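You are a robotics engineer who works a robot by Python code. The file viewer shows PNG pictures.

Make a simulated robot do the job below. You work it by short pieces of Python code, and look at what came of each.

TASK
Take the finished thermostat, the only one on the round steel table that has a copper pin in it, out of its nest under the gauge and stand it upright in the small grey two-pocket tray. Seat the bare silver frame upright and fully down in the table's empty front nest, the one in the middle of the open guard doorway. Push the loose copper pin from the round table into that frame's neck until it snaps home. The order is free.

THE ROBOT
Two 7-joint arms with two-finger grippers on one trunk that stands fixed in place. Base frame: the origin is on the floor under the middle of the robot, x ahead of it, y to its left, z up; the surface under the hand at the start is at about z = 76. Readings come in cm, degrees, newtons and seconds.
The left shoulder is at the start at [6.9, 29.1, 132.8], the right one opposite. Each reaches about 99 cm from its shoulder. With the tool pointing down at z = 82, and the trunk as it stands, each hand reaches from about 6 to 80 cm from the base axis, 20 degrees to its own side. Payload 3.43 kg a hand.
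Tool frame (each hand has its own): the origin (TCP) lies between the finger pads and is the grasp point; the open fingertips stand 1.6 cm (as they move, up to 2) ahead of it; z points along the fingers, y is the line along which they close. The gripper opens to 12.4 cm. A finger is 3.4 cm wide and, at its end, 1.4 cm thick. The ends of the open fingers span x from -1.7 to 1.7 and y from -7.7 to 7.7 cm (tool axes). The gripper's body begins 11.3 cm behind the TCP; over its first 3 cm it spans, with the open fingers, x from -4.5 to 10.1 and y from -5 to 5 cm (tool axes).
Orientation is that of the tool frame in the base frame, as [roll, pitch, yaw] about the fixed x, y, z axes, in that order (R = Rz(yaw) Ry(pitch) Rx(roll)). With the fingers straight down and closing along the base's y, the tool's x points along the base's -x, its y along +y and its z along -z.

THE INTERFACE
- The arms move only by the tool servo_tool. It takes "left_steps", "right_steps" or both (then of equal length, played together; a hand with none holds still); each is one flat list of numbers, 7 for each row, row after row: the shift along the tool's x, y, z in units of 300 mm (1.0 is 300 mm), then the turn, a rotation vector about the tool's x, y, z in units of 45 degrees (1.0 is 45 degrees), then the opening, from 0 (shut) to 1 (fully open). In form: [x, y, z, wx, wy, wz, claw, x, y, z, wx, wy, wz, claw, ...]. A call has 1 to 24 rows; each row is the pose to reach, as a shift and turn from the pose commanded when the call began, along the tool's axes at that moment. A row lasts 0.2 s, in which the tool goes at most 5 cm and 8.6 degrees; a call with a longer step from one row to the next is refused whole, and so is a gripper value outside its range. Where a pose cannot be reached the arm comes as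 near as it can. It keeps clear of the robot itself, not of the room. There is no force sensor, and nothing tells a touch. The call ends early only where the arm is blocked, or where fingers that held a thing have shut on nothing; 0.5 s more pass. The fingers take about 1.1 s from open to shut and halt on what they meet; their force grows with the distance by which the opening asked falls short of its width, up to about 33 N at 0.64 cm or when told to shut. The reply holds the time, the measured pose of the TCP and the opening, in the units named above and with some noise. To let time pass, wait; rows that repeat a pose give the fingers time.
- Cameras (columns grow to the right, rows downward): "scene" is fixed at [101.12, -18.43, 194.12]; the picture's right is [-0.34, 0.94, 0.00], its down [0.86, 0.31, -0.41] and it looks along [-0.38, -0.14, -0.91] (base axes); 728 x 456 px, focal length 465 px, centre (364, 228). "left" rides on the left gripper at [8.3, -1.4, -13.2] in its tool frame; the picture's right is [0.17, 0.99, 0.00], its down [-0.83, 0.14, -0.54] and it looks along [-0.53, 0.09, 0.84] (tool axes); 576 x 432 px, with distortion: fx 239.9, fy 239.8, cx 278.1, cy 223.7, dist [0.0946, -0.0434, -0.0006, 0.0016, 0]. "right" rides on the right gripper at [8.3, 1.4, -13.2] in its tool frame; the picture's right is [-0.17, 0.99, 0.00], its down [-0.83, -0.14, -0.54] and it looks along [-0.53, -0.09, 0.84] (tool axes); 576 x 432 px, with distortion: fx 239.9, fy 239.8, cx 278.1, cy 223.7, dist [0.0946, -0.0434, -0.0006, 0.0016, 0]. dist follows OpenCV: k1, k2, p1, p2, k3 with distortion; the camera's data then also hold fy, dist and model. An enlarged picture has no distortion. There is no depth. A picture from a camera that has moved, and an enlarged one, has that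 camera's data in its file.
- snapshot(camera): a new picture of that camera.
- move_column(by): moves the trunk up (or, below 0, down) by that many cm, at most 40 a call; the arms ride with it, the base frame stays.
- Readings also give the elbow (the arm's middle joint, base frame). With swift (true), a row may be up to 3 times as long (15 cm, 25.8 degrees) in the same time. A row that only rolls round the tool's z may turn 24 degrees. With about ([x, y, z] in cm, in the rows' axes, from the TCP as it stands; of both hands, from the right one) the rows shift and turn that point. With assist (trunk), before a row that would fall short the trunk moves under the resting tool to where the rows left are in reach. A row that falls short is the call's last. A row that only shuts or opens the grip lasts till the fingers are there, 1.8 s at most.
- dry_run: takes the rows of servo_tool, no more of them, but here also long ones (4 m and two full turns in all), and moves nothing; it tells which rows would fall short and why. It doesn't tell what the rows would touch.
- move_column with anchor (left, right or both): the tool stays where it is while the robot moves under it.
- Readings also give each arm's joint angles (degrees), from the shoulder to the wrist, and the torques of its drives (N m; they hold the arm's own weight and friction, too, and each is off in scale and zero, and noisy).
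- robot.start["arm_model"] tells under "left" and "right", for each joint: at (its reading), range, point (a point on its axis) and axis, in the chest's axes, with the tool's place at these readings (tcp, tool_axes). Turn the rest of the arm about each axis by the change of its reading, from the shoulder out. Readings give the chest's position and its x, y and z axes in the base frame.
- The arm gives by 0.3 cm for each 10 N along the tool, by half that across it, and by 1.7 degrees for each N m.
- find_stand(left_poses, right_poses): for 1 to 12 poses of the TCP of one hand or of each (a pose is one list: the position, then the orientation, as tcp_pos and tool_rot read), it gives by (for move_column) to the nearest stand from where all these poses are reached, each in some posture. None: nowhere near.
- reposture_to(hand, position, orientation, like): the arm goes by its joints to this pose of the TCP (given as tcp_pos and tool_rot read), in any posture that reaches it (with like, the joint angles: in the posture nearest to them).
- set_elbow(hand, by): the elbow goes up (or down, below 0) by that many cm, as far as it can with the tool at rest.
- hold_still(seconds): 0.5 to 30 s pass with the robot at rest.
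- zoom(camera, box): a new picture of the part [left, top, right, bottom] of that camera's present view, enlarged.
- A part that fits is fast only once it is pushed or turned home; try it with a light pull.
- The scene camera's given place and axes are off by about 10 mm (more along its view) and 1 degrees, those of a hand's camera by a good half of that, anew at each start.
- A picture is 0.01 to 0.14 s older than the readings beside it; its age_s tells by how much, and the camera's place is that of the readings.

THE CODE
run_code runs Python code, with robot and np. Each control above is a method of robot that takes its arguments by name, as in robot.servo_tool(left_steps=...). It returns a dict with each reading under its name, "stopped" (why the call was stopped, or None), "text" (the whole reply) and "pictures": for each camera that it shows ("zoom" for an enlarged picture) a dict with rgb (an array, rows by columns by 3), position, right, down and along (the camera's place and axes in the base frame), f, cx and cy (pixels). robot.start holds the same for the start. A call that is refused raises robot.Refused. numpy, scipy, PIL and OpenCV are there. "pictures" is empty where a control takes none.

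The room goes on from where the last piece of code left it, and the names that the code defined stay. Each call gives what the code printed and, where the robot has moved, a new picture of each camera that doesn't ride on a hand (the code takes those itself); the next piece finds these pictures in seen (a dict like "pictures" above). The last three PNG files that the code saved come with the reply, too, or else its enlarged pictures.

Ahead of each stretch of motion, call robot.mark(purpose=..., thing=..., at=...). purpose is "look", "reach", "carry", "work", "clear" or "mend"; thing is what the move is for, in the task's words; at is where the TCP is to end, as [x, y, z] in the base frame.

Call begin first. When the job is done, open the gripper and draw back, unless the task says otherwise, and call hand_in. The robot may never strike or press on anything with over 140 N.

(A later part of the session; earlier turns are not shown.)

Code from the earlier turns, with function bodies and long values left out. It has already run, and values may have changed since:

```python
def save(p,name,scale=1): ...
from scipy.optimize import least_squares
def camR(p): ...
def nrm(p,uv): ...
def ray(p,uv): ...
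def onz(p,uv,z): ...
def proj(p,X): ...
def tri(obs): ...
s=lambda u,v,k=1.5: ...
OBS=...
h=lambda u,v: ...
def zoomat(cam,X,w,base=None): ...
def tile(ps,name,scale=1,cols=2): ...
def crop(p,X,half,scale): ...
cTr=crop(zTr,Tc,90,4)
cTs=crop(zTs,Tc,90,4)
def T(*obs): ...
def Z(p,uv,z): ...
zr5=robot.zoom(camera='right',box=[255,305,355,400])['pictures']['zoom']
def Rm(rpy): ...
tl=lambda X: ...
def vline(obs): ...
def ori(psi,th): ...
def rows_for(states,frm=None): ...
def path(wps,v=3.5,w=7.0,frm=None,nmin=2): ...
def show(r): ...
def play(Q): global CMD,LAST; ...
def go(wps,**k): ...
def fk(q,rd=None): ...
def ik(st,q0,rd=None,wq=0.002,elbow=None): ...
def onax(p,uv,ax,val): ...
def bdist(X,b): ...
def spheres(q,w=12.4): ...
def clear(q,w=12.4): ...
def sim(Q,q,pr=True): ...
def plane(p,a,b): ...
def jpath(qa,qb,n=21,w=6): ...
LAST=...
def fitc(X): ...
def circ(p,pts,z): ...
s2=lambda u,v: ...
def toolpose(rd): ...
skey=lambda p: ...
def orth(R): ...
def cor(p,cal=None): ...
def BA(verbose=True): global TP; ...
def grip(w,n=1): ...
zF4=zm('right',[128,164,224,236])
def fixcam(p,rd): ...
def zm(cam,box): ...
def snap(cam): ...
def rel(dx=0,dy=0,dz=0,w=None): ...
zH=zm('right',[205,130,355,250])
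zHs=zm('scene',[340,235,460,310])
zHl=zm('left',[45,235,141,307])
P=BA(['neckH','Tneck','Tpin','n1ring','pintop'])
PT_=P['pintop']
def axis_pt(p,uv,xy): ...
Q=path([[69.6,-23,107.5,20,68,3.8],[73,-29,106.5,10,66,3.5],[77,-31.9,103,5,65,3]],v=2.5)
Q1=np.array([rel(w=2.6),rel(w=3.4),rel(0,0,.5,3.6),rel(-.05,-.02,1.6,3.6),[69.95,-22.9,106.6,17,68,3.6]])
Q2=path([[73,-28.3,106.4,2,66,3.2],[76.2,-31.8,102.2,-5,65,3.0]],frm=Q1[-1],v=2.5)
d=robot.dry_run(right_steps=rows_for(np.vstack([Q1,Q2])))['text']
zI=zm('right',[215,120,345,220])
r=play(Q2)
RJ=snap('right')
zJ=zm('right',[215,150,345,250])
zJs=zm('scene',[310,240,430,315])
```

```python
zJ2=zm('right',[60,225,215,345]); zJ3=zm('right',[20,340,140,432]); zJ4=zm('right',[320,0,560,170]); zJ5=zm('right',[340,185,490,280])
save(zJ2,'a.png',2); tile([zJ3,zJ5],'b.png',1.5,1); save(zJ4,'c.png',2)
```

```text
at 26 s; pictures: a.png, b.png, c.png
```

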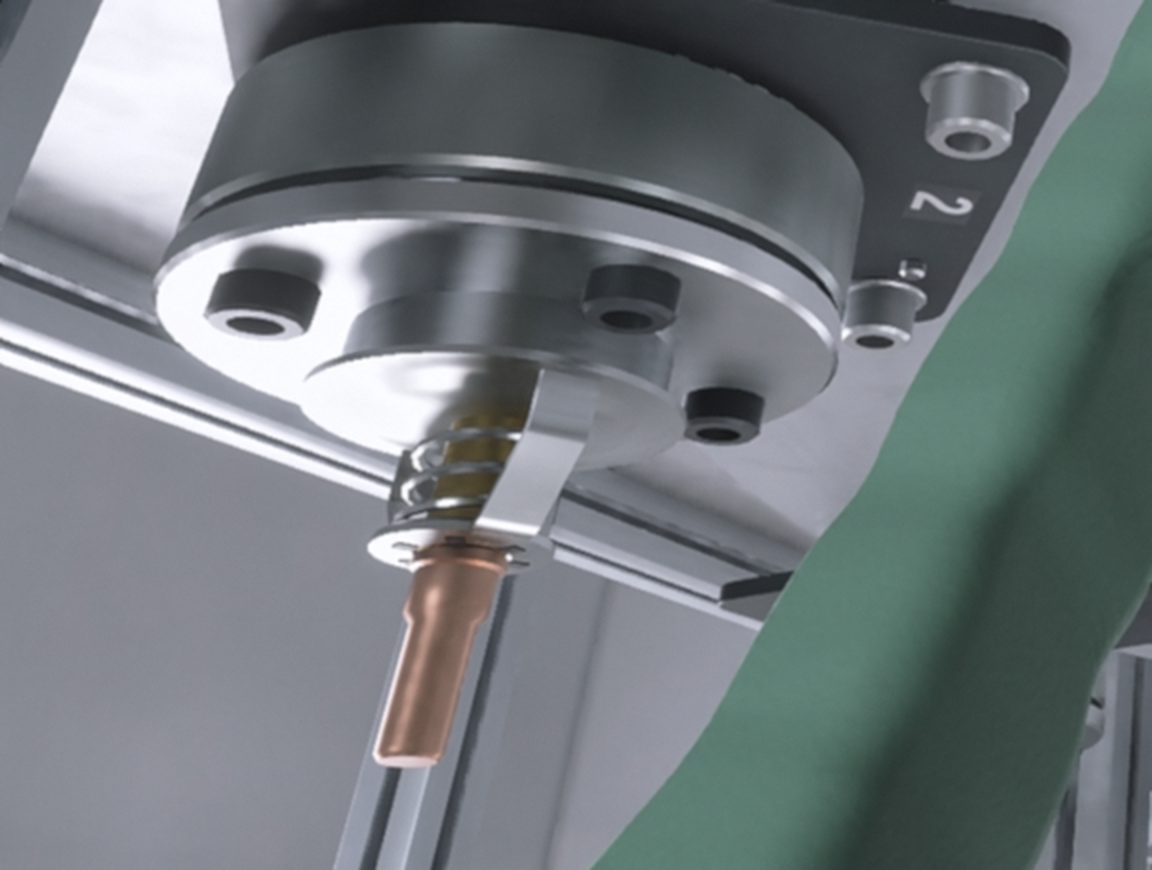

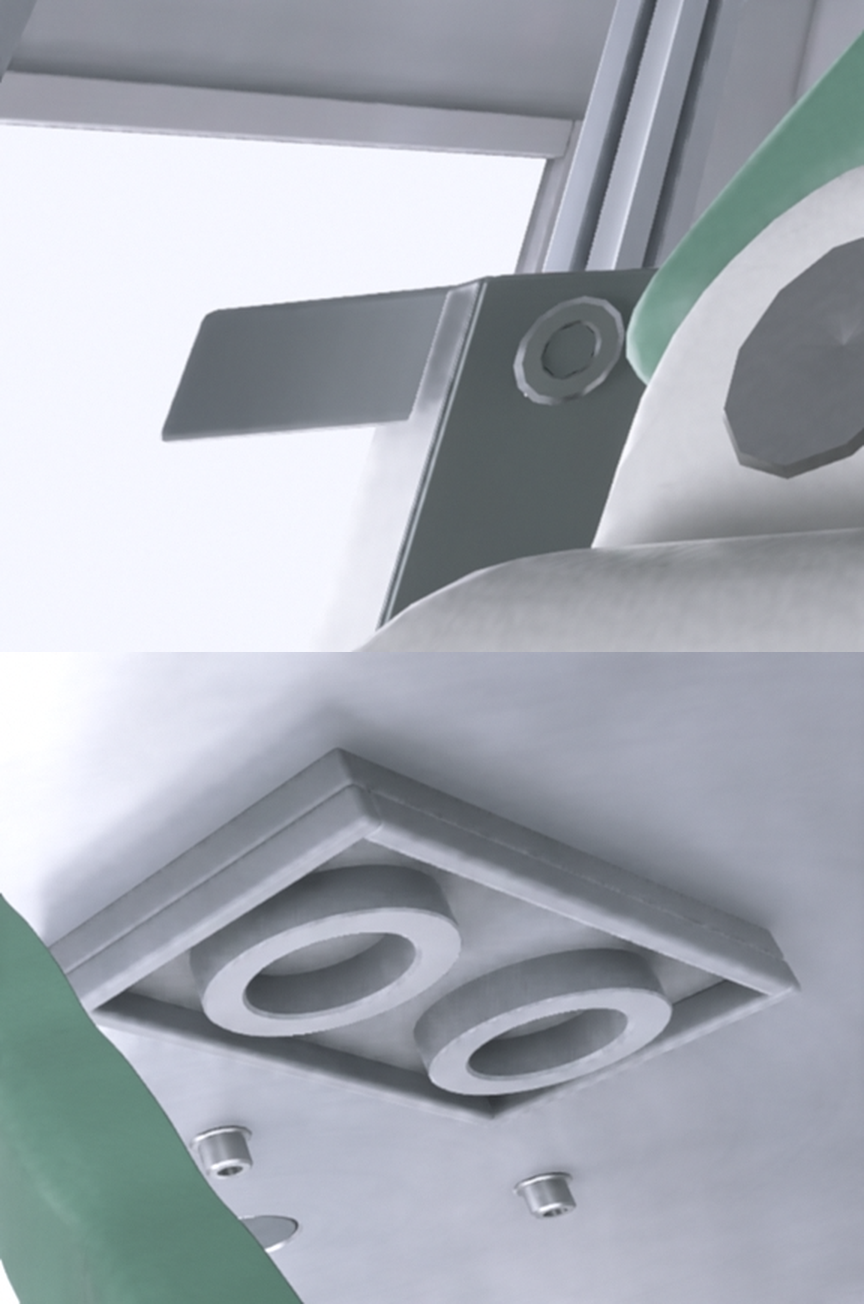

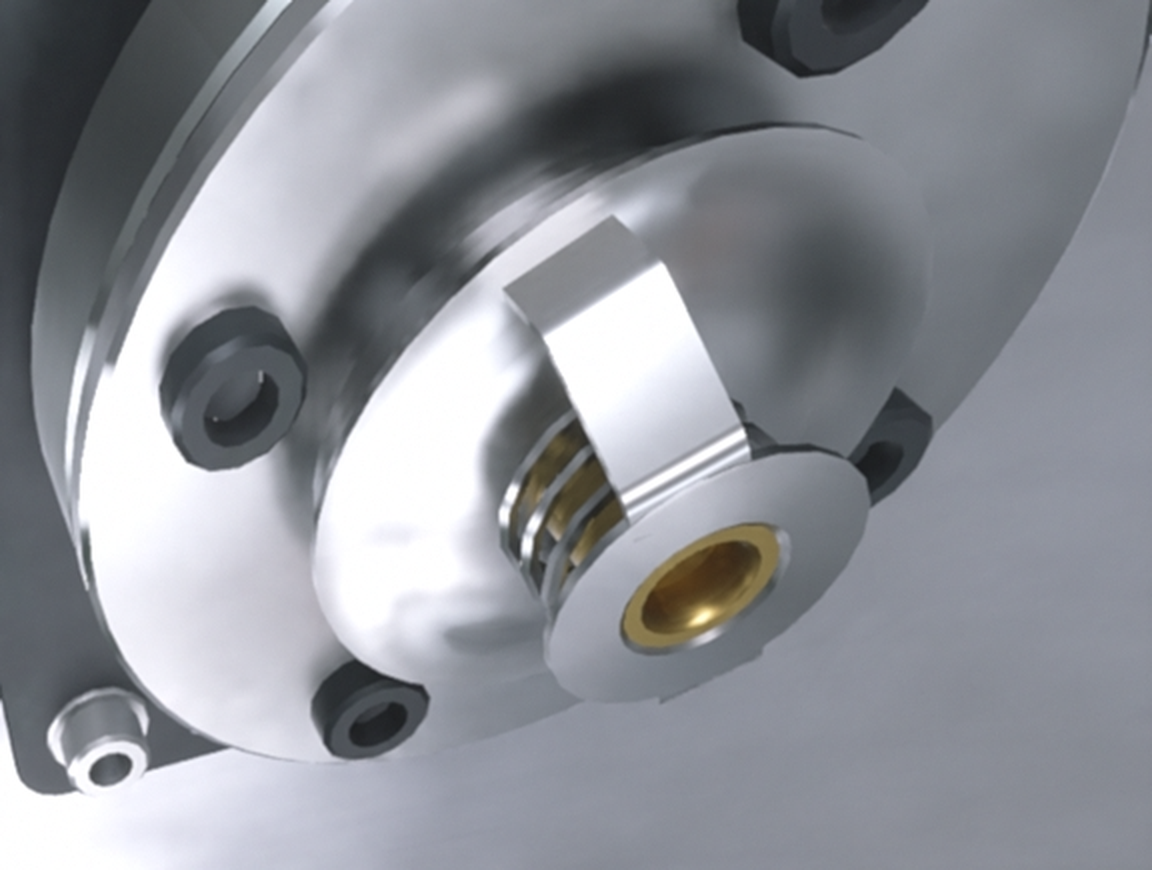

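```python
for k,uv in {'n1a':(144,198),'n1b':(535,84),'n1c':(612,381),'n1d':(283,462),'n1p1':(110,436)}.items(): OBS[k].append((zI,s(*uv)))
for k,uv in {'n1a':(909,285),'n1b':(1173,270),'n1c':(1198,522),'n1d':(930,537)}.items(): OBS[k]=[o for o in OBS[k] if o[0]['cam']!='scene']+[(zJs,h(*uv))]
OBS['pintop']+=[(zJ,s2(425,1004)),(zJs,h(412,642))]
for k,uv in {'n1a':(241,411),'n1d':(378,725),'n1p1':(110,770)}.items(): OBS[k].append((zJ4,h(*uv)))
for k,uv in {'n2p1':(967,142),'n2p2':(875,342),'n2s1':(626,320),'n2s2':(718,435),'Tpin':(404,761),'Tneck':(460,547)}.items(): OBS[k].append((zJ2,h(*uv)))
for k,uv in {'pock1':(330,974),'pock2':(549,1043),'tscrew':(231,1171)}.items(): OBS[k].append((zJ5,s2(*uv)))
OBS['hole']=[(zJs,h(1065,354)),(zI,s(412,430)),(zJ4,h(700,588))]
P=BA(['hole','Tneck','Tpin','n1ring','pintop','pock1','pock2','n1a','n1d','n2s1'])
print('gauge corner',T((zJ3,s(484,278)),(zr5,h(417,107))),'screw',T((zJ3,s(570,349)),(zr5,h(448,145))))
```

```text
scene [-0.15 -0.08 -0.77 -0.56  0.42 -2.84] [0.12 0.1  0.04 0.16 0.22 0.11]
left [ 0.03 -0.01  0.22  0.47 -0.2  -0.49] [0.13 0.12 0.09 0.1  0.1  0.2 ]
right [ 0.35  0.12  0.09 -0.02  0.29 -0.72] [0.05 0.04 0.05 0.02 0.06 0.06]
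stations [[ 0.07 -0.    0.01 -0.   -0.01  0.  ]
 [-0.05  0.06  0.06  0.02  0.01 -0.  ]
 [-0.06 -0.    0.03 -0.01  0.01 -0.01]
 [-0.02  0.08  0.    0.09  0.01  0.01]
 [ 0.01 -0.05 -0.02 -0.07 -0.01 -0.  ]
 [ 0.   -0.07  0.01 -0.03 -0.02 -0.01]
 [-0.04  0.03  0.01  0.03  0.03  0.01]
 [ 0.05 -0.01 -0.14 -0.02 -0.05 -0.02]
 [ 0.03 -0.04 -0.02 -0.    0.03  0.  ]
 [ 0.01  0.01  0.    0.01 -0.    0.  ]]
pads [[ 1.21  3.25 -2.11]
 [ 1.21  2.69 -2.11]
 [ 1.21  5.57 -2.27]
 [ 1.21  1.87 -2.29]]
tool res [1.2 0.3 0.2 0.6 0.7 1.1 0.4 0.1 0.2 0.6 0.8 0.7 1.1 0.2 1.1 0.4 0.7 0.7 0.5 0.5 0.2 0.7 0.6 0.8]
pintop [ 78.02 -31.97  99.22] [0.04 0.03 0.09] [1.4 0.4 0.2 0.2 0.6 0.3 0.1 0.6 0.1]
n1a [ 69.04 -25.9  100.51] [0.03 0.02 0.08] [2.8 0.7 1.  0.5 0.5 0.8 0.4 1.3 0.7 1.4]
n1d [ 73.35 -23.96 100.51] [0.03 0.02 0.08] [2.2 0.6 0.4 0.3 0.6 0.6 0.9]
n1ring [ 70.21 -22.74 100.81] [0.03 0.03 0.09] [0.9 1.3 0.9 0.2]
n2s1 [ 82.5  -47.02 100.51] [0.05 0.04 0.08] [0.8 1.8 0.8 0.7 1.  0.3]
Tpin [ 83.91 -50.15 105.74] [0.09 0.08 0.09] [1.  1.  0.8]
pock1 [ 89.56 -20.77  97.69] [0.05 0.03 0.09] [0.4 0.5 0.6 0.3 0.3]
pock2 [ 94.53 -15.54  97.7 ] [0.05 0.04 0.09] [0.3 0.4 0.6 1.1 0.5]
Tneck [ 83.88 -50.16 102.93] [0.05 0.04 0.09] [1.2 3.4 1.5]
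hole [ 70.15 -22.73 102.99] [0.03 0.03 0.09] [0.7 0.4 0.4]
gauge corner (array([ 79.4 , -46.89, 109.93]), array([0.05, 0.05])) screw (array([ 80.05, -46.26, 110.59]), array([0.04, 0.04]))
at 26 s; pictures: none, as the robot has not moved
```

```python
robot.mark(purpose='reach',thing='loose copper pin',at=[77.62,-31.93,99.1])
r=go([[77.62,-31.93,99.1,-5,65,2.0]],v=1.2); rK=r
zK=zm('right',[228,160,324,232]); zKs=zm('scene',[310,240,430,315])
save(zK,'a.png',2); save(zKs,'b.png',2)
```

```text
t 27.2 stopped None tcp [77.57, -31.95, 98.99] err [-0.05 -0.02 -0.11] rot err [0.19 0.08 0.08] w 1.86
  q [120.3, 30.2, -110.0, 70.8, -57.9, -7.9, 136.4] tau [28.44, -0.02, 9.77, -1.28, 0.78, -0.45, 0.05] elbow [41.48, -45.64, 135.46] chest [4.98, -0.01, 133.66]
at 27 s; pictures: scene, a.png, b.png
```

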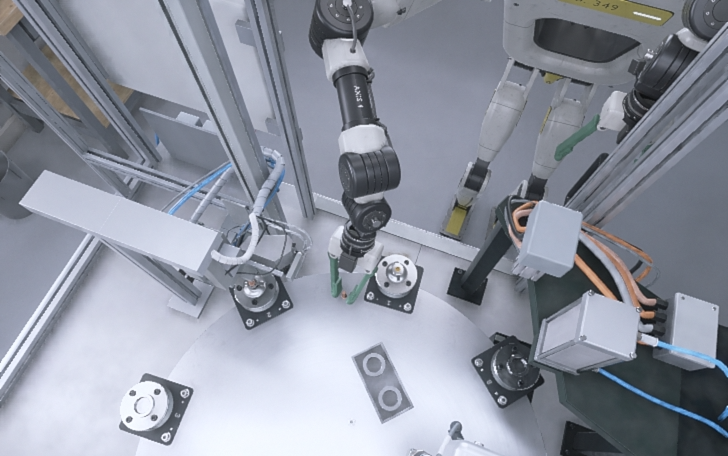

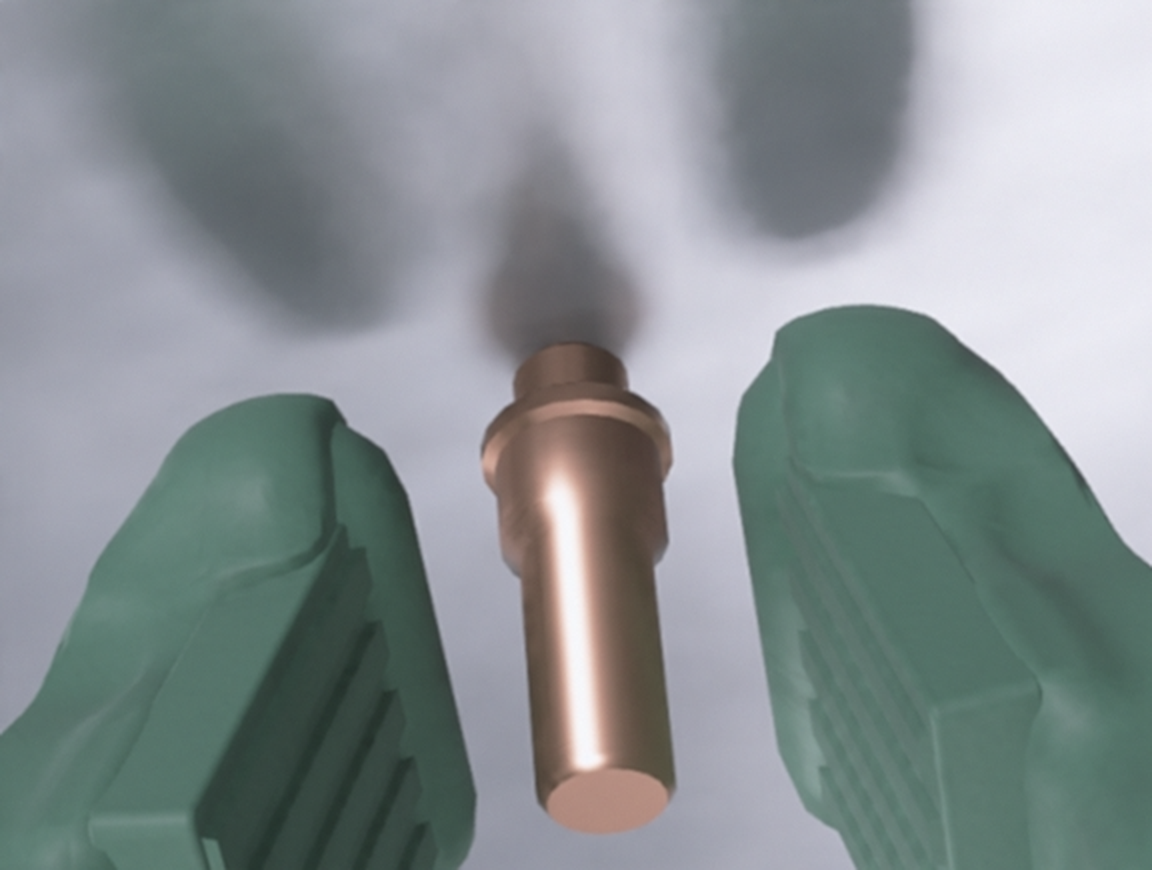

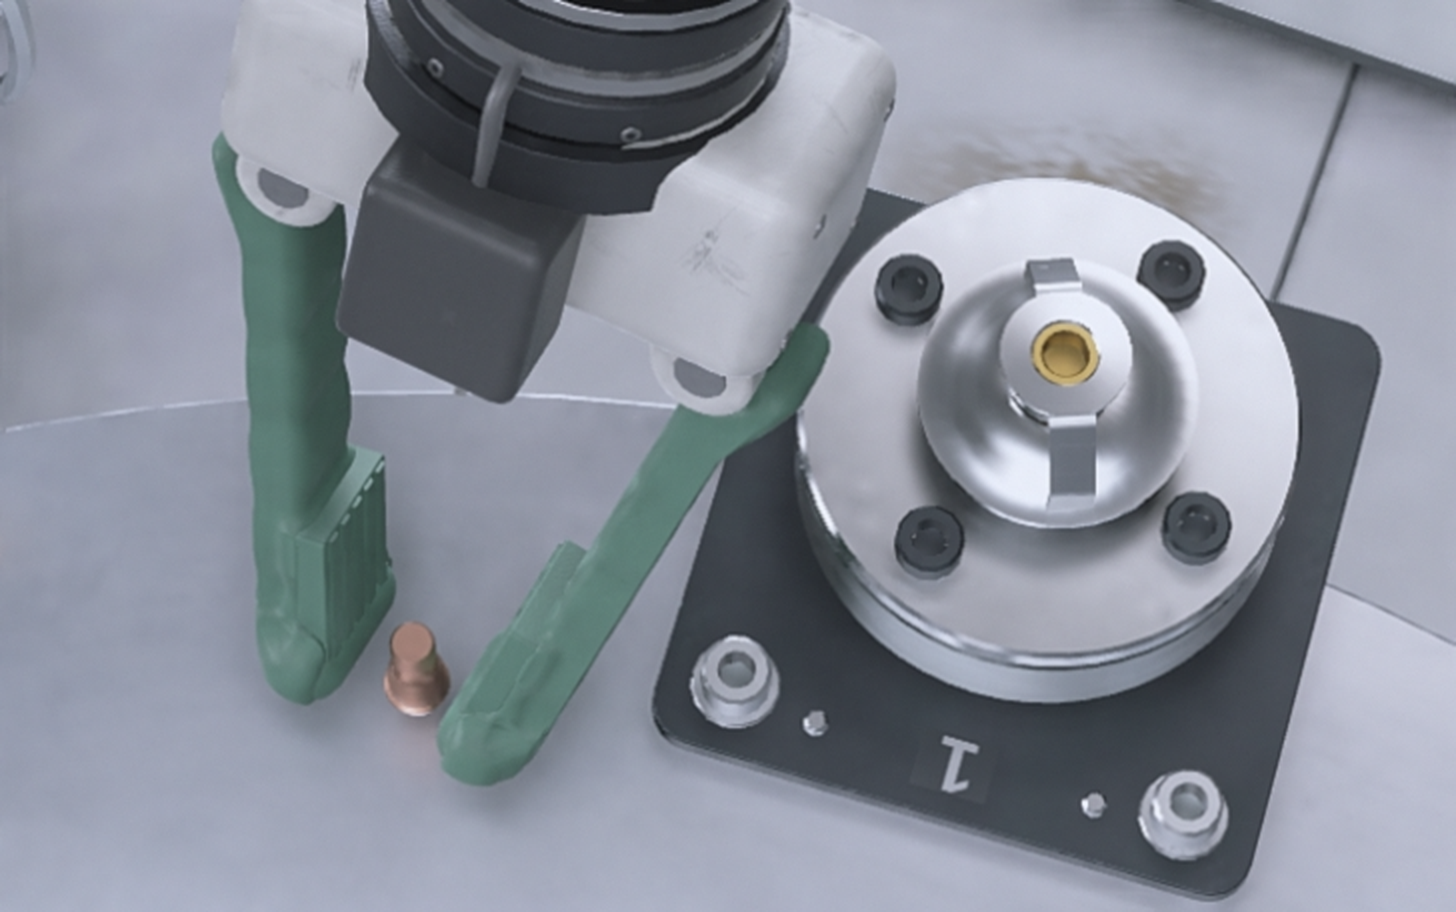

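```python
r=play([rel(0,-.03,0.04,1.5),rel(0,-.04,0.05,1.1),rel(0,-.04,0.05,0.6),rel(0,-.04,0.05,0)]); rL=r
zL=zm('right',[228,160,324,232]); zLs=zm('scene',[310,240,430,315])
save(zL,'a.png',2); save(zLs,'b.png',2)
```

```text
t 33.2 stopped None tcp [77.61, -32.09, 99.13] err [-0.01 -0.12 -0.02] rot err [0.19 0.08 0.08] w 0.78
  q [120.3, 30.3, -110.0, 70.7, -57.9, -7.9, 136.2] tau [27.38, -0.79, 8.88, -1.49, 0.45, -0.23, 0.05] elbow [41.55, -45.9, 135.05] chest [4.96, 0.0, 133.66]
at 33 s; pictures: scene, a.png, b.png
```

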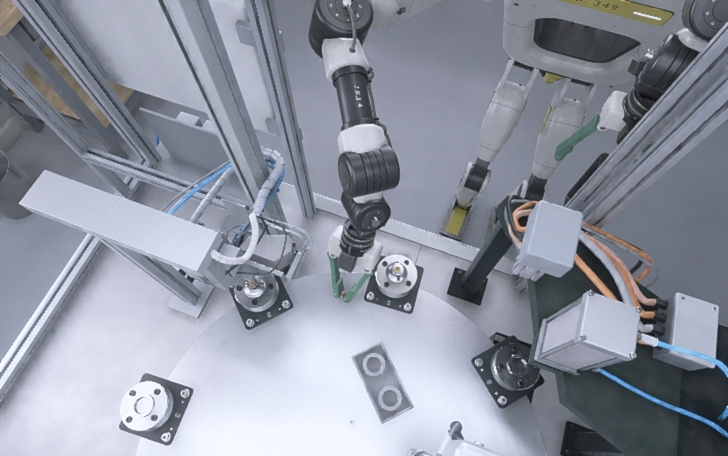

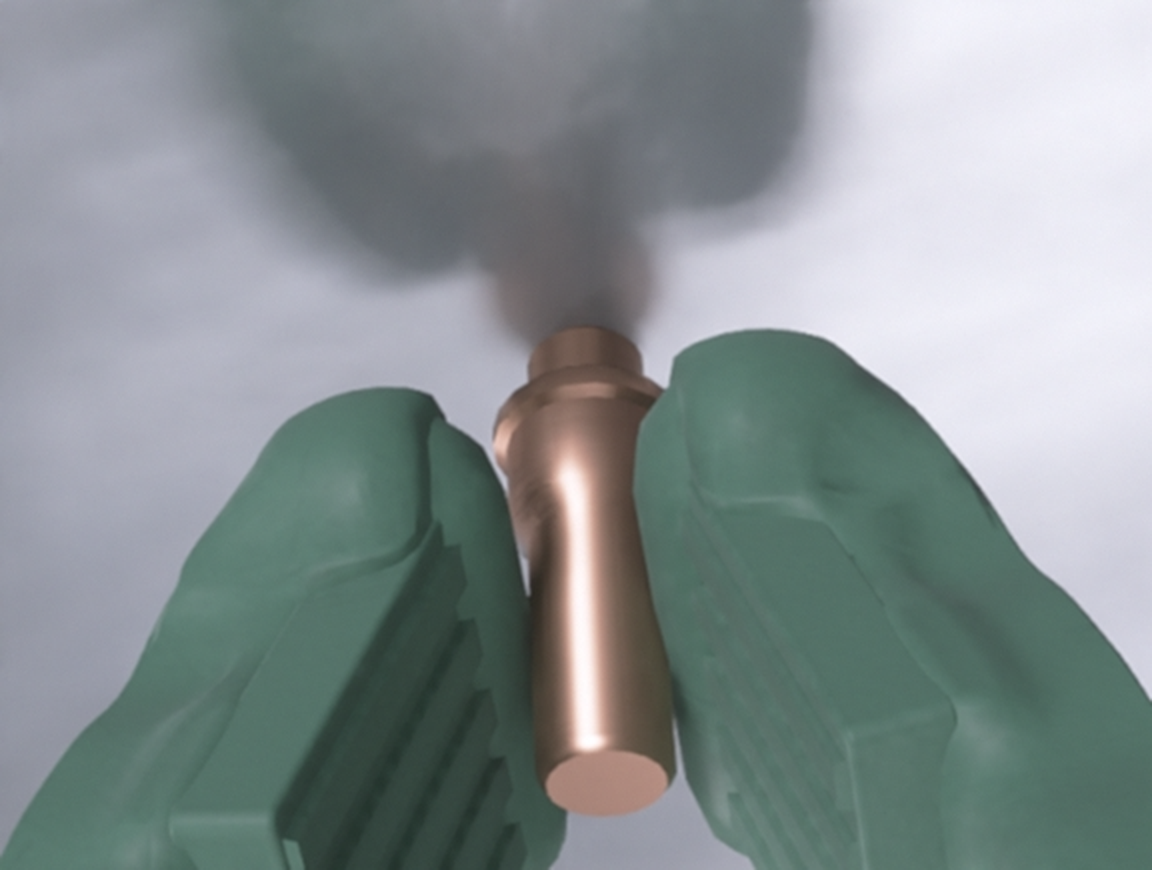

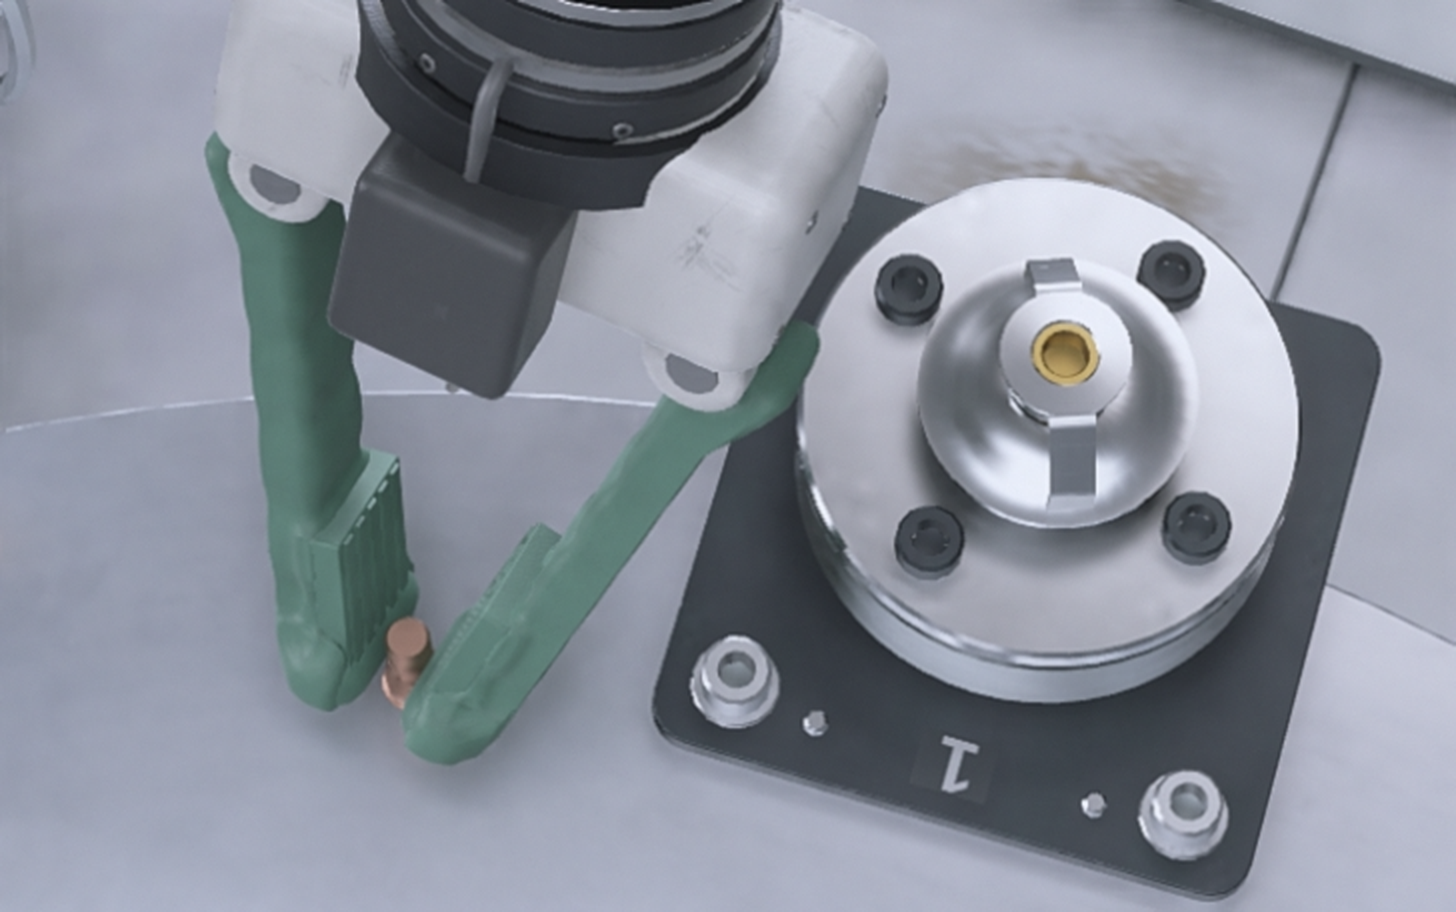

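```python
H_=P['hole']; tgt=[H_[0]-0.41*np.cos(np.radians(6)),H_[1]-0.41*np.sin(np.radians(6)),106.6,6,65,0]
Q=path([[76.4,-31.5,103,-4,65,0],[72.3,-26.8,107.6,2,65,0],tgt],v=2.4)
q=sim(Q,np.array(LAST['right_joint angles']))
d=robot.dry_run(right_steps=rows_for(Q))['text']; print(d); assert d.startswith('every')
robot.mark(purpose='carry',thing='loose copper pin',at=[float(tgt[0]),float(tgt[1]),106.1])
r=play(Q); rM=r
zM=zm('right',[228,150,324,222]); zM2=zm('right',[205,110,355,230]); zM3=zm('right',[228,160,324,232]); zMs=zm('scene',[340,230,460,305]); zMl=zm('left',[35,245,131,317])
tile([zM,zM2],'a.png',1.5,1); save(zMs,'b.png',2); save(zMl,'c.png',2)
```

```text
[ 77. -32. 100.  -5.  65.   0.] [ 121.   30. -110.   71.  -59.   -8.  137.] el [ 41. -46. 136.] 3.1 gauge e0.00
[ 77. -32. 102.  -5.  65.   0.] [ 123.   31. -109.   73.  -60.   -7.  137.] el [ 41. -46. 137.] 2.8 gauge e0.00
[ 76. -31. 104.  -4.  65.   0.] [ 125.   32. -109.   76.  -62.   -7.  138.] el [ 41. -47. 138.] 3.2 gauge e0.00
[ 75. -30. 105.  -2.  65.   0.] [ 127.   33. -108.   80.  -64.   -7.  139.] el [ 40. -47. 139.] 3.8 post e0.00
[ 74. -28. 107.   0.  65.   0.] [ 128.   33. -107.   84.  -66.   -7.  141.] el [ 40. -47. 140.] 3.8 panel e0.00
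[ 72. -27. 108.   2.  65.   0.] [ 129.   33. -106.   87.  -67.   -7.  142.] el [ 40. -47. 140.] 3.8 panel e0.00
[ 71. -25. 107.   4.  65.   0.] [ 129.   32. -106.   90.  -67.   -8.  144.] el [ 40. -47. 140.] 4.0 panel e0.00
[ 70. -23. 107.   5.  65.   0.] [ 129.   32. -106.   92.  -67.   -9.  144.] el [ 40. -47. 140.] 4.3 panel e0.00
[ 70. -23. 107.   6.  65.   0.] [ 128.   32. -106.   93.  -67.   -9.  145.] el [ 40. -47. 140.] 4.5 panel e0.00
every row is in reach
t 35.0 stopped stopped in row 7 (right hand): the held thing left the tool; the commanded pose is now the measured one tcp [71.71, -26.14, 107.6] err [ 1.97 -3.37  1.  ] rot err [-0.09 -0.01 -3.14] w 0.02
  q [128.9, 33.1, -105.8, 88.9, -67.1, -8.1, 142.7] tau [26.57, -1.43, 10.19, -1.57, 0.64, -0.4, -0.02] elbow [40.34, -47.53, 140.41] chest [5.0, 0.01, 133.67]
time: 35.0
left_tcp_pos: [43.01, 6.59, 121.27]
left_tool_rot: [179.9, 0.0, -180.0]
left_width: 12.43
left_joint angles: [155.0, 12.9, -100.6, 112.6, -72.8, 35.6, -168.4]
left_joint torques: [21.96, 3.17, 7.38, -4.54, -0.05, 0.15, 0.1]
left_elbow: [36.2, 34.44, 157.01]
right_tcp_pos: [71.71, -26.14, 107.6]
right_tool_rot: [-179.9, 25.0, -177.1]
right_width: 0.02
right_joint angles: [128.9, 33.1, -105.8, 88.9, -67.1, -8.1, 142.7]
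right_joint torques: [26.57, -1.43, 10.19, -1.57, 0.64, -0.4, -0.02]
right_elbow: [40.34, -47.53, 140.41]
right joints allow a turn about the tool's z of: [30.0, -330.0]
trunk travel left (down, up): [-48.2, 10.9]
chest position: [5.0, 0.01, 133.67]
chest axes: [[0.9086, -0.0001, -0.4177], [0.0, 1.0, -0.0002], [0.4177, 0.0001, 0.9086]]
stopped in row 7 (right hand): the held thing left the tool; the commanded pose is now the measured one
at 35 s; pictures: scene, a.png, b.png, c.png
```

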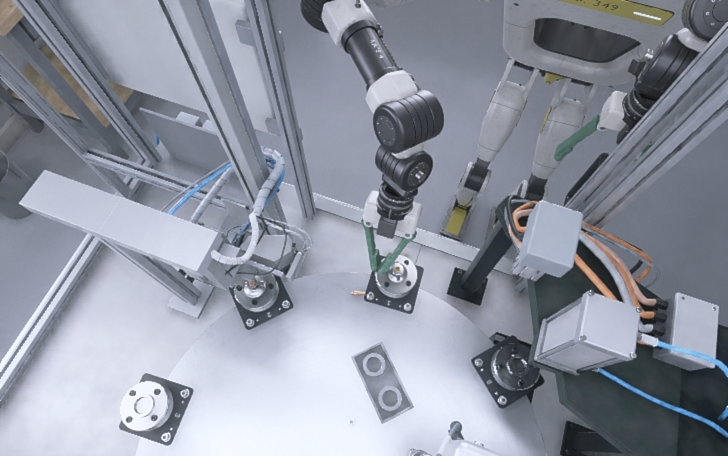

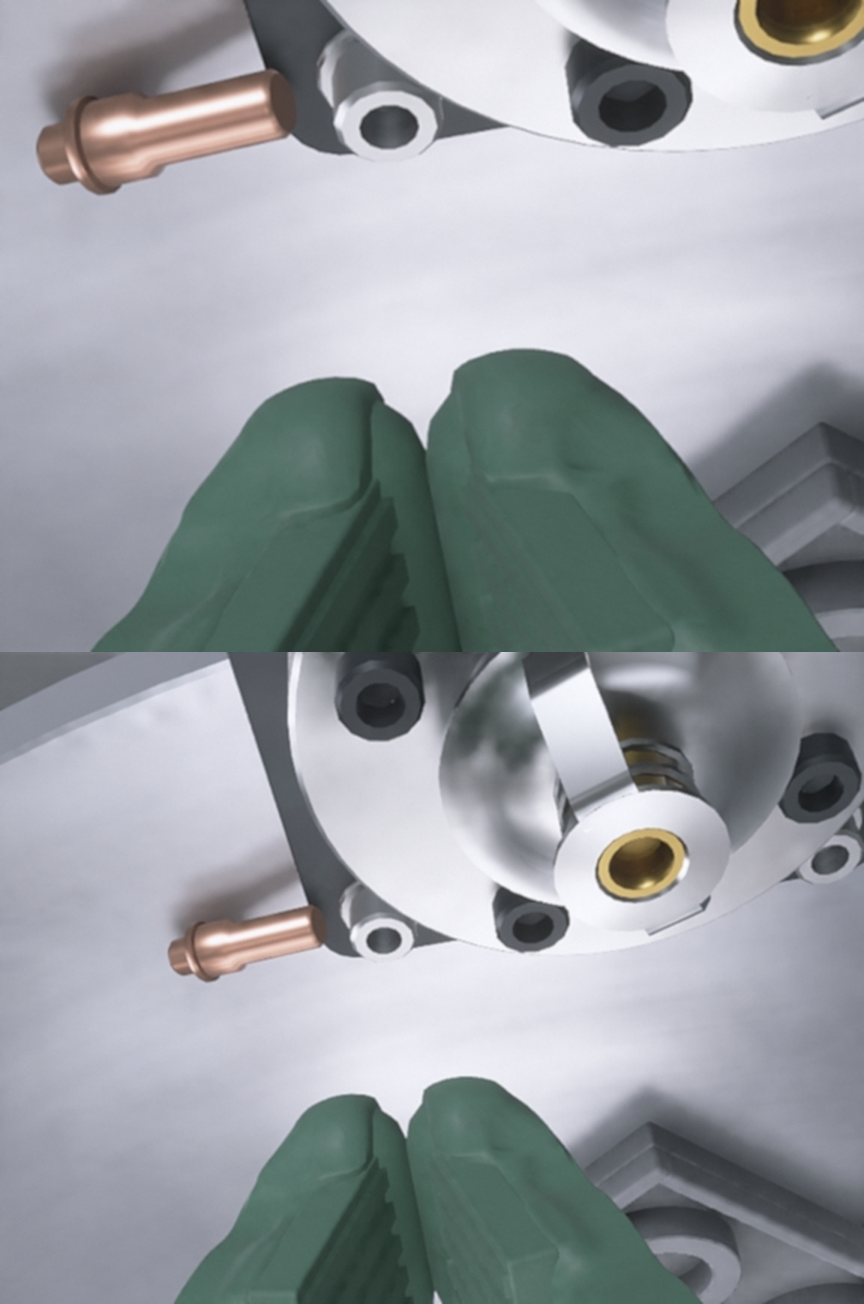

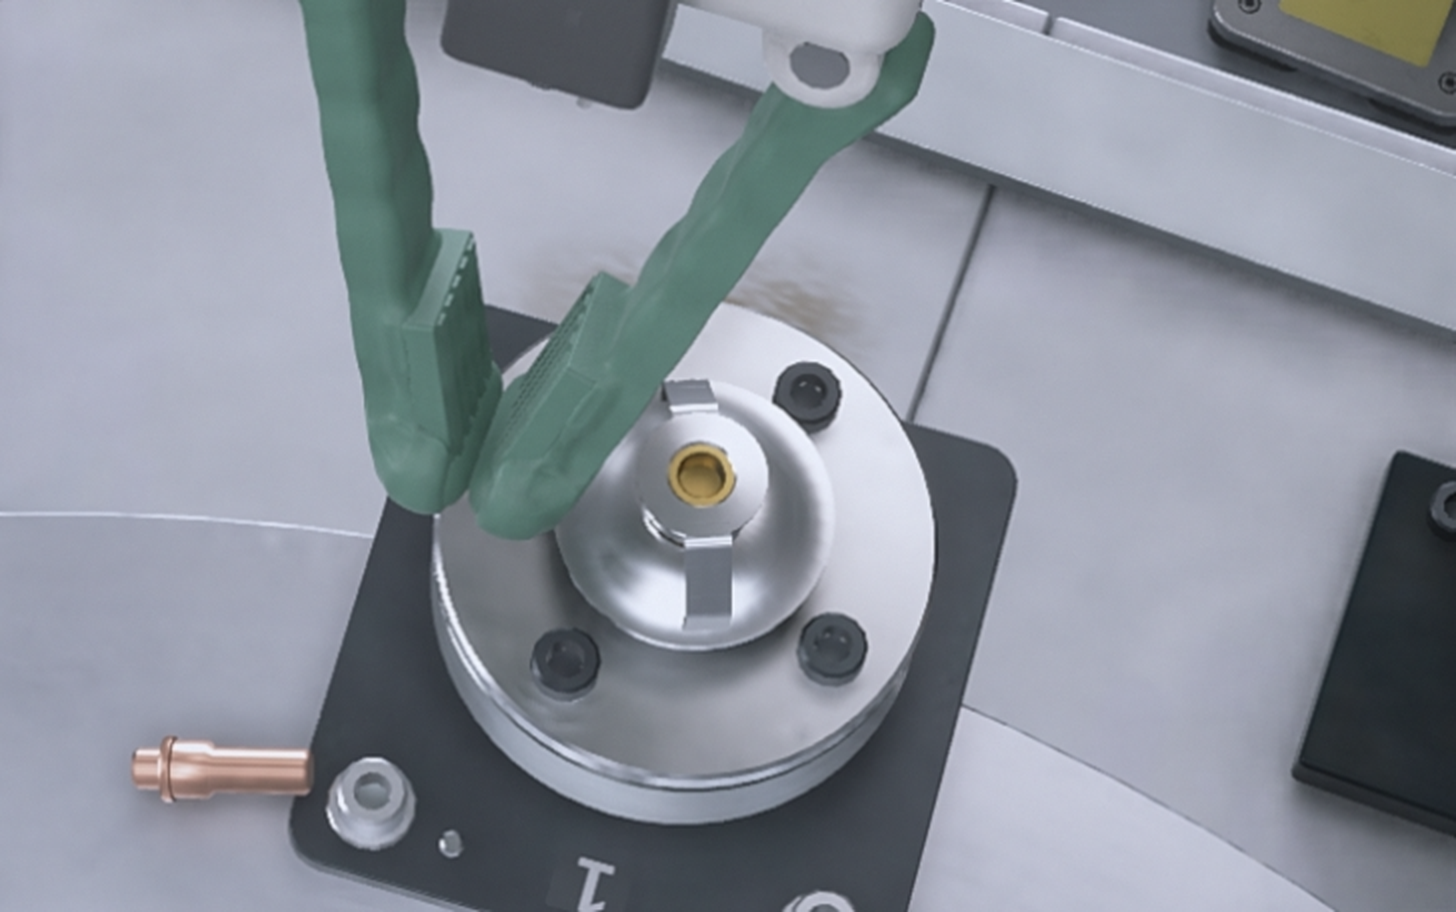

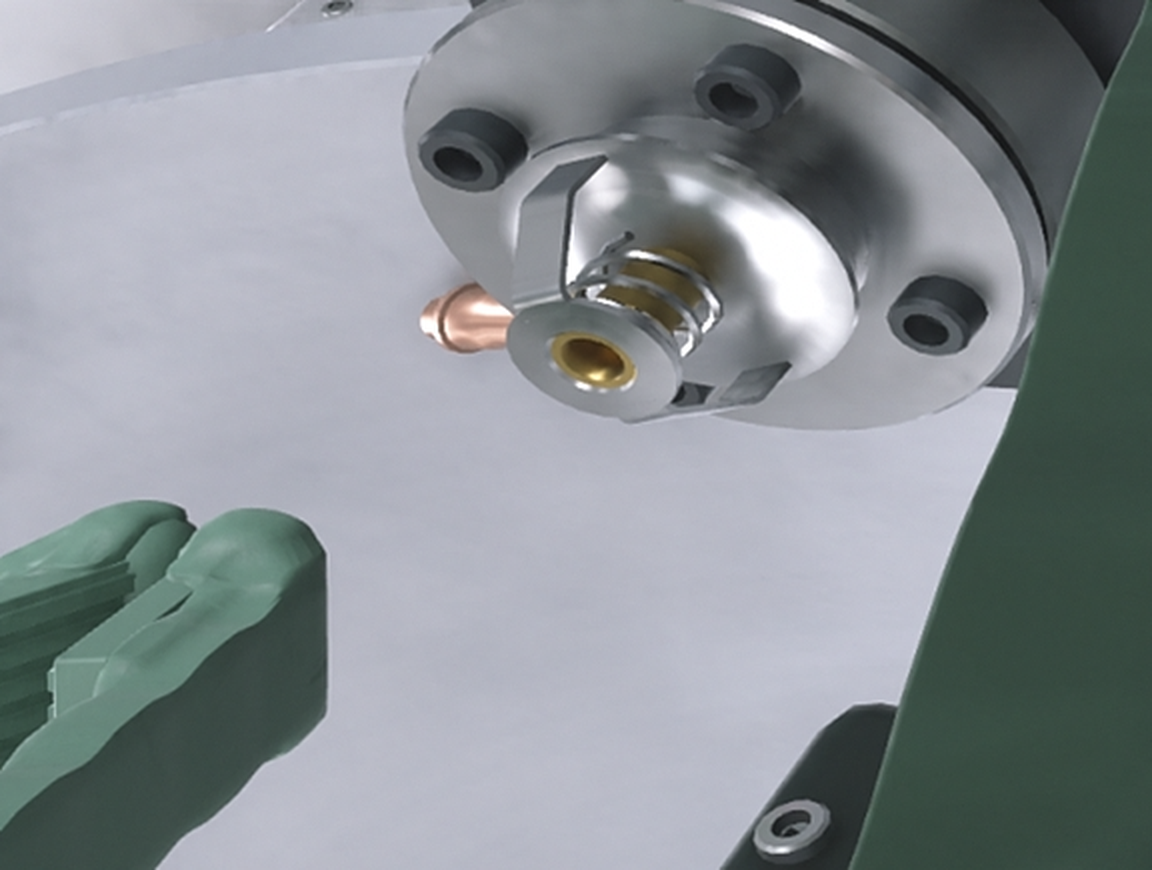

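```python
CMD=np.array([*rM['right_tcp_pos'],2.9,65,0.0])
zN=zm('right',[205,130,301,202]); zNs=zm('scene',[310,250,430,325]); zNl=zm('left',[10,280,106,352])
Pl=[76.7,-29.6,96.6]
cNs=crop(zNs,Pl,70,6); save(cNs,'b.png'); save(zN,'a.png',2); save(zNl,'c.png',2)
print(robot.snapshot(camera='scene')['text'])
```

```text
taken
at 35 s; pictures: b.png, a.png, c.png
```

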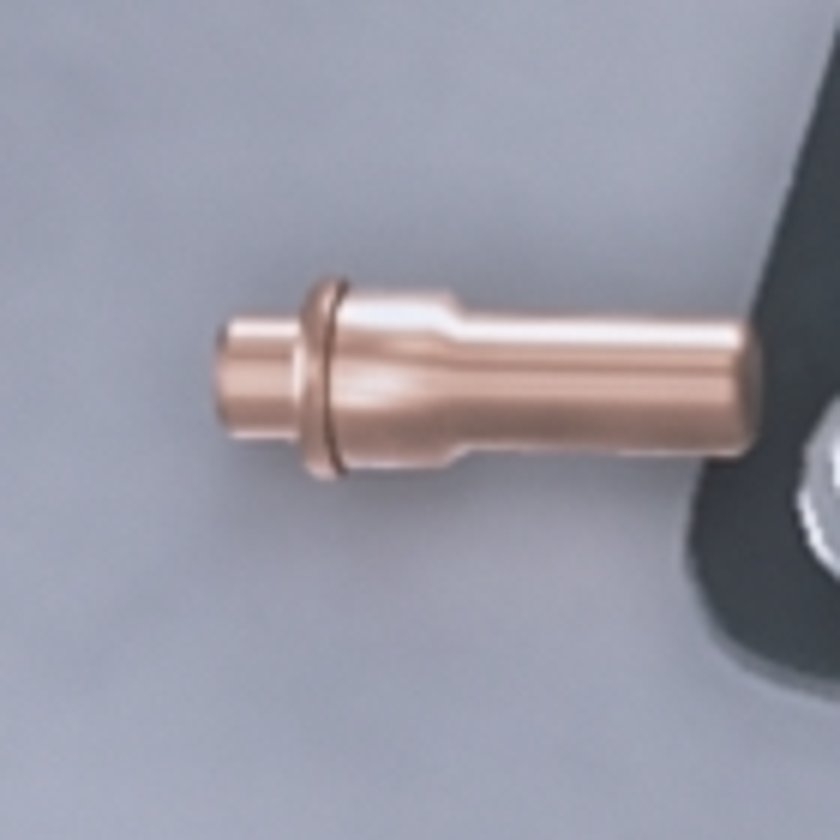

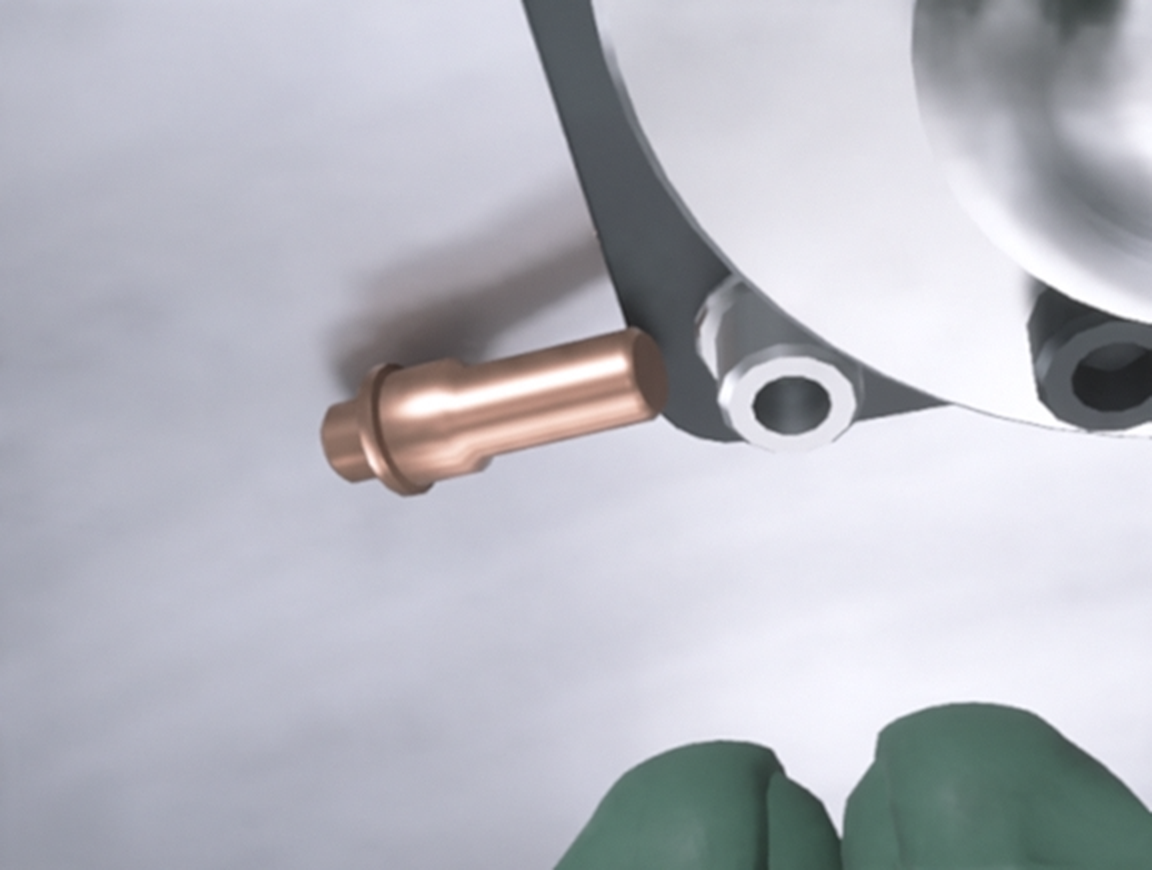

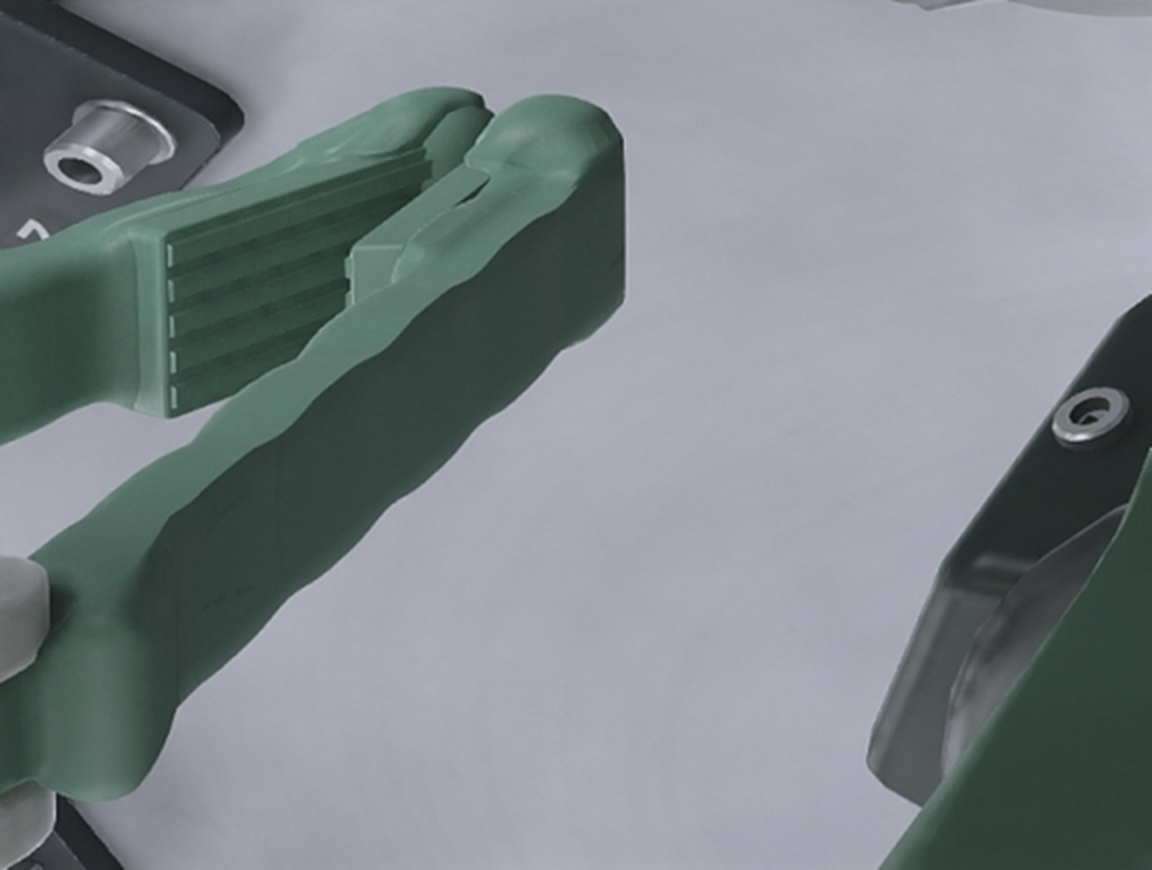

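```python
for k,uv in {'n1a':(378,705),'n1d':(532,927),'n1c':(818,792),'hole':(642,864)}.items(): OBS[k].append((zM2,s2(*uv)))
OBS['n1p1'].append((zN,h(791,405)))
OBS['lytop']=[(cNs,(748,387)),(zN,h(650,373))]; OBS['lycollar']=[(cNs,(333,378)),(zN,h(399,429))]; OBS['lybot']=[(cNs,(228,378)),(zN,h(339,446))]
P=BA(['lytop','lycollar','lybot','hole','n1p1','pintop'])
u=P['lytop']-P['lybot']; print(np.linalg.norm(u),np.degrees(np.arctan2(u[1],u[0])),np.degrees(np.arcsin(u[2]/np.linalg.norm(u))))
for z in (96.5,96.7): print('plate edge',Z(zN,h(525,0),z),Z(zN,h(625,315),z),Z(zN,h(720,441),z),Z(cNs,(752,310),z),Z(cNs,(695,540),z),Z(cNs,(750,655),z),Z(cNs,(835,690),z))
# fingertip silhouettes: capsule fit in the tool frame
SIL=[(zM,rM,-1,[s(255,412),s(300,383),s(340,377),s(372,383),s(415,425),s(427,452),s(445,560)]),(zM,rM,1,[s(428,440),s(452,375),s(480,354),s(525,348),s(575,360)]),
(zMs,rM,-1,[h(373,465),h(395,500),h(435,514),h(462,495),h(500,385)]),(zMs,rM,1,[h(470,490),h(482,525),h(525,541),h(560,522)]),
(zNl,rM,1,[h(520,100),h(560,95),h(600,110),h(623,140),h(625,295),h(590,335)]),(zNl,rM,-1,[h(400,97),h(445,87),h(482,98)])]
def segdist(o,d,a,b):
    t=np.linspace(0,1,60)[:,None]; X=a+t*(b-a); return np.linalg.norm(np.cross(X-o,d),axis=1).min()
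def f(v):
    a,yc,zc,rho=v; out=[]
    for p,rd,sy,uvs in SIL:
        tp,tR=toolpose(rd)
        for uv in uvs:
            o,d=ray(cor(p),uv); out.append(segdist(tR.T@(o-tp),tR.T@d,np.array([-a,sy*yc,zc]),np.array([a,sy*yc,zc]))-rho)
    return np.array(out)
res=least_squares(f,[1,.7,.9,.7]); print(res.x,res.fun)
```

```text
scene [-0.13 -0.08 -0.76 -0.57  0.45 -2.83] [0.12 0.09 0.04 0.16 0.22 0.11]
left [ 0.04 -0.01  0.22  0.47 -0.2  -0.48] [0.13 0.12 0.09 0.1  0.1  0.2 ]
right [ 0.35  0.12  0.1  -0.02  0.29 -0.72] [0.05 0.04 0.05 0.02 0.06 0.06]
stations [[ 0.07 -0.    0.01 -0.   -0.01  0.  ]
 [-0.05  0.06  0.05  0.02  0.01 -0.  ]
 [-0.06 -0.    0.03 -0.01  0.01 -0.01]
 [-0.01  0.08  0.    0.09  0.01  0.01]
 [ 0.02 -0.05 -0.02 -0.08 -0.01 -0.  ]
 [ 0.   -0.08  0.   -0.03 -0.02 -0.01]
 [-0.04  0.03  0.01  0.03  0.03  0.01]
 [-0.02  0.03  0.01  0.01  0.01  0.01]
 [ 0.05 -0.01 -0.14 -0.02 -0.05 -0.02]
 [ 0.03 -0.04 -0.03 -0.    0.03  0.  ]
 [ 0.02  0.01  0.    0.01 -0.    0.  ]]
pads [[ 1.21  3.25 -2.12]
 [ 1.21  2.69 -2.12]
 [ 1.21  5.57 -2.27]
 [ 1.21  1.87 -2.29]]
tool res [1.2 0.3 0.2 0.6 0.7 1.1 0.4 0.1 0.2 0.6 0.8 0.7 1.1 0.2 1.1 0.4 0.7 0.8 0.5 0.5 0.2 0.6 0.7 0.8]
pintop [ 78.01 -31.97  99.22] [0.03 0.02 0.08] [1.4 0.4 0.2 0.2 0.6 0.3 0.1 0.6 0.1]
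n1p1 [ 76.02 -26.56  97.54] [0.03 0.02 0.08] [1.1 0.1 0.4 1.1 0.1 0.4 0.1 0.6 0.2 0.2]
hole [ 70.15 -22.72 102.99] [0.03 0.02 0.08] [0.7 0.2 0.6 1. ]
lytop [ 75.92 -27.79  97.02] [0.03 0.03 0.09] [0.2 0.2]
lycollar [ 76.63 -30.22  96.54] [0.04 0.03 0.09] [0.2 0.2]
lybot [ 76.83 -30.83  96.45] [0.04 0.03 0.09] [0.4 0.4]
3.2284953391572544 106.72360677300391 10.158442082103415
plate edge [ 72.39 -28.18  96.5 ] [ 75.68 -27.95  96.5 ] [ 77.32 -27.34  96.5 ] [ 75.32 -27.99  96.5 ] [ 76.79 -27.8   96.5 ] [ 77.34 -27.24  96.5 ] [ 77.36 -26.68  96.5 ]
plate edge [ 72.25 -28.15  96.7 ] [ 75.51 -27.93  96.7 ] [ 77.13 -27.32  96.7 ] [ 75.37 -27.97  96.7 ] [ 76.84 -27.78  96.7 ] [ 77.39 -27.22  96.7 ] [ 77.41 -26.67  96.7 ]
[0.89 0.81 0.96 0.83] [-0.06 -0.03  0.01  0.04  0.02  0.02 -0.01 -0.04  0.02  0.02 -0.03 -0.04  0.06 -0.01  0.05 -0.02 -0.04 -0.01  0.02  0.01  0.02  0.04  0.   -0.06
 -0.04  0.03  0.08 -0.07 -0.01  0.01]
at 35 s; pictures: none, as the robot has not moved
```

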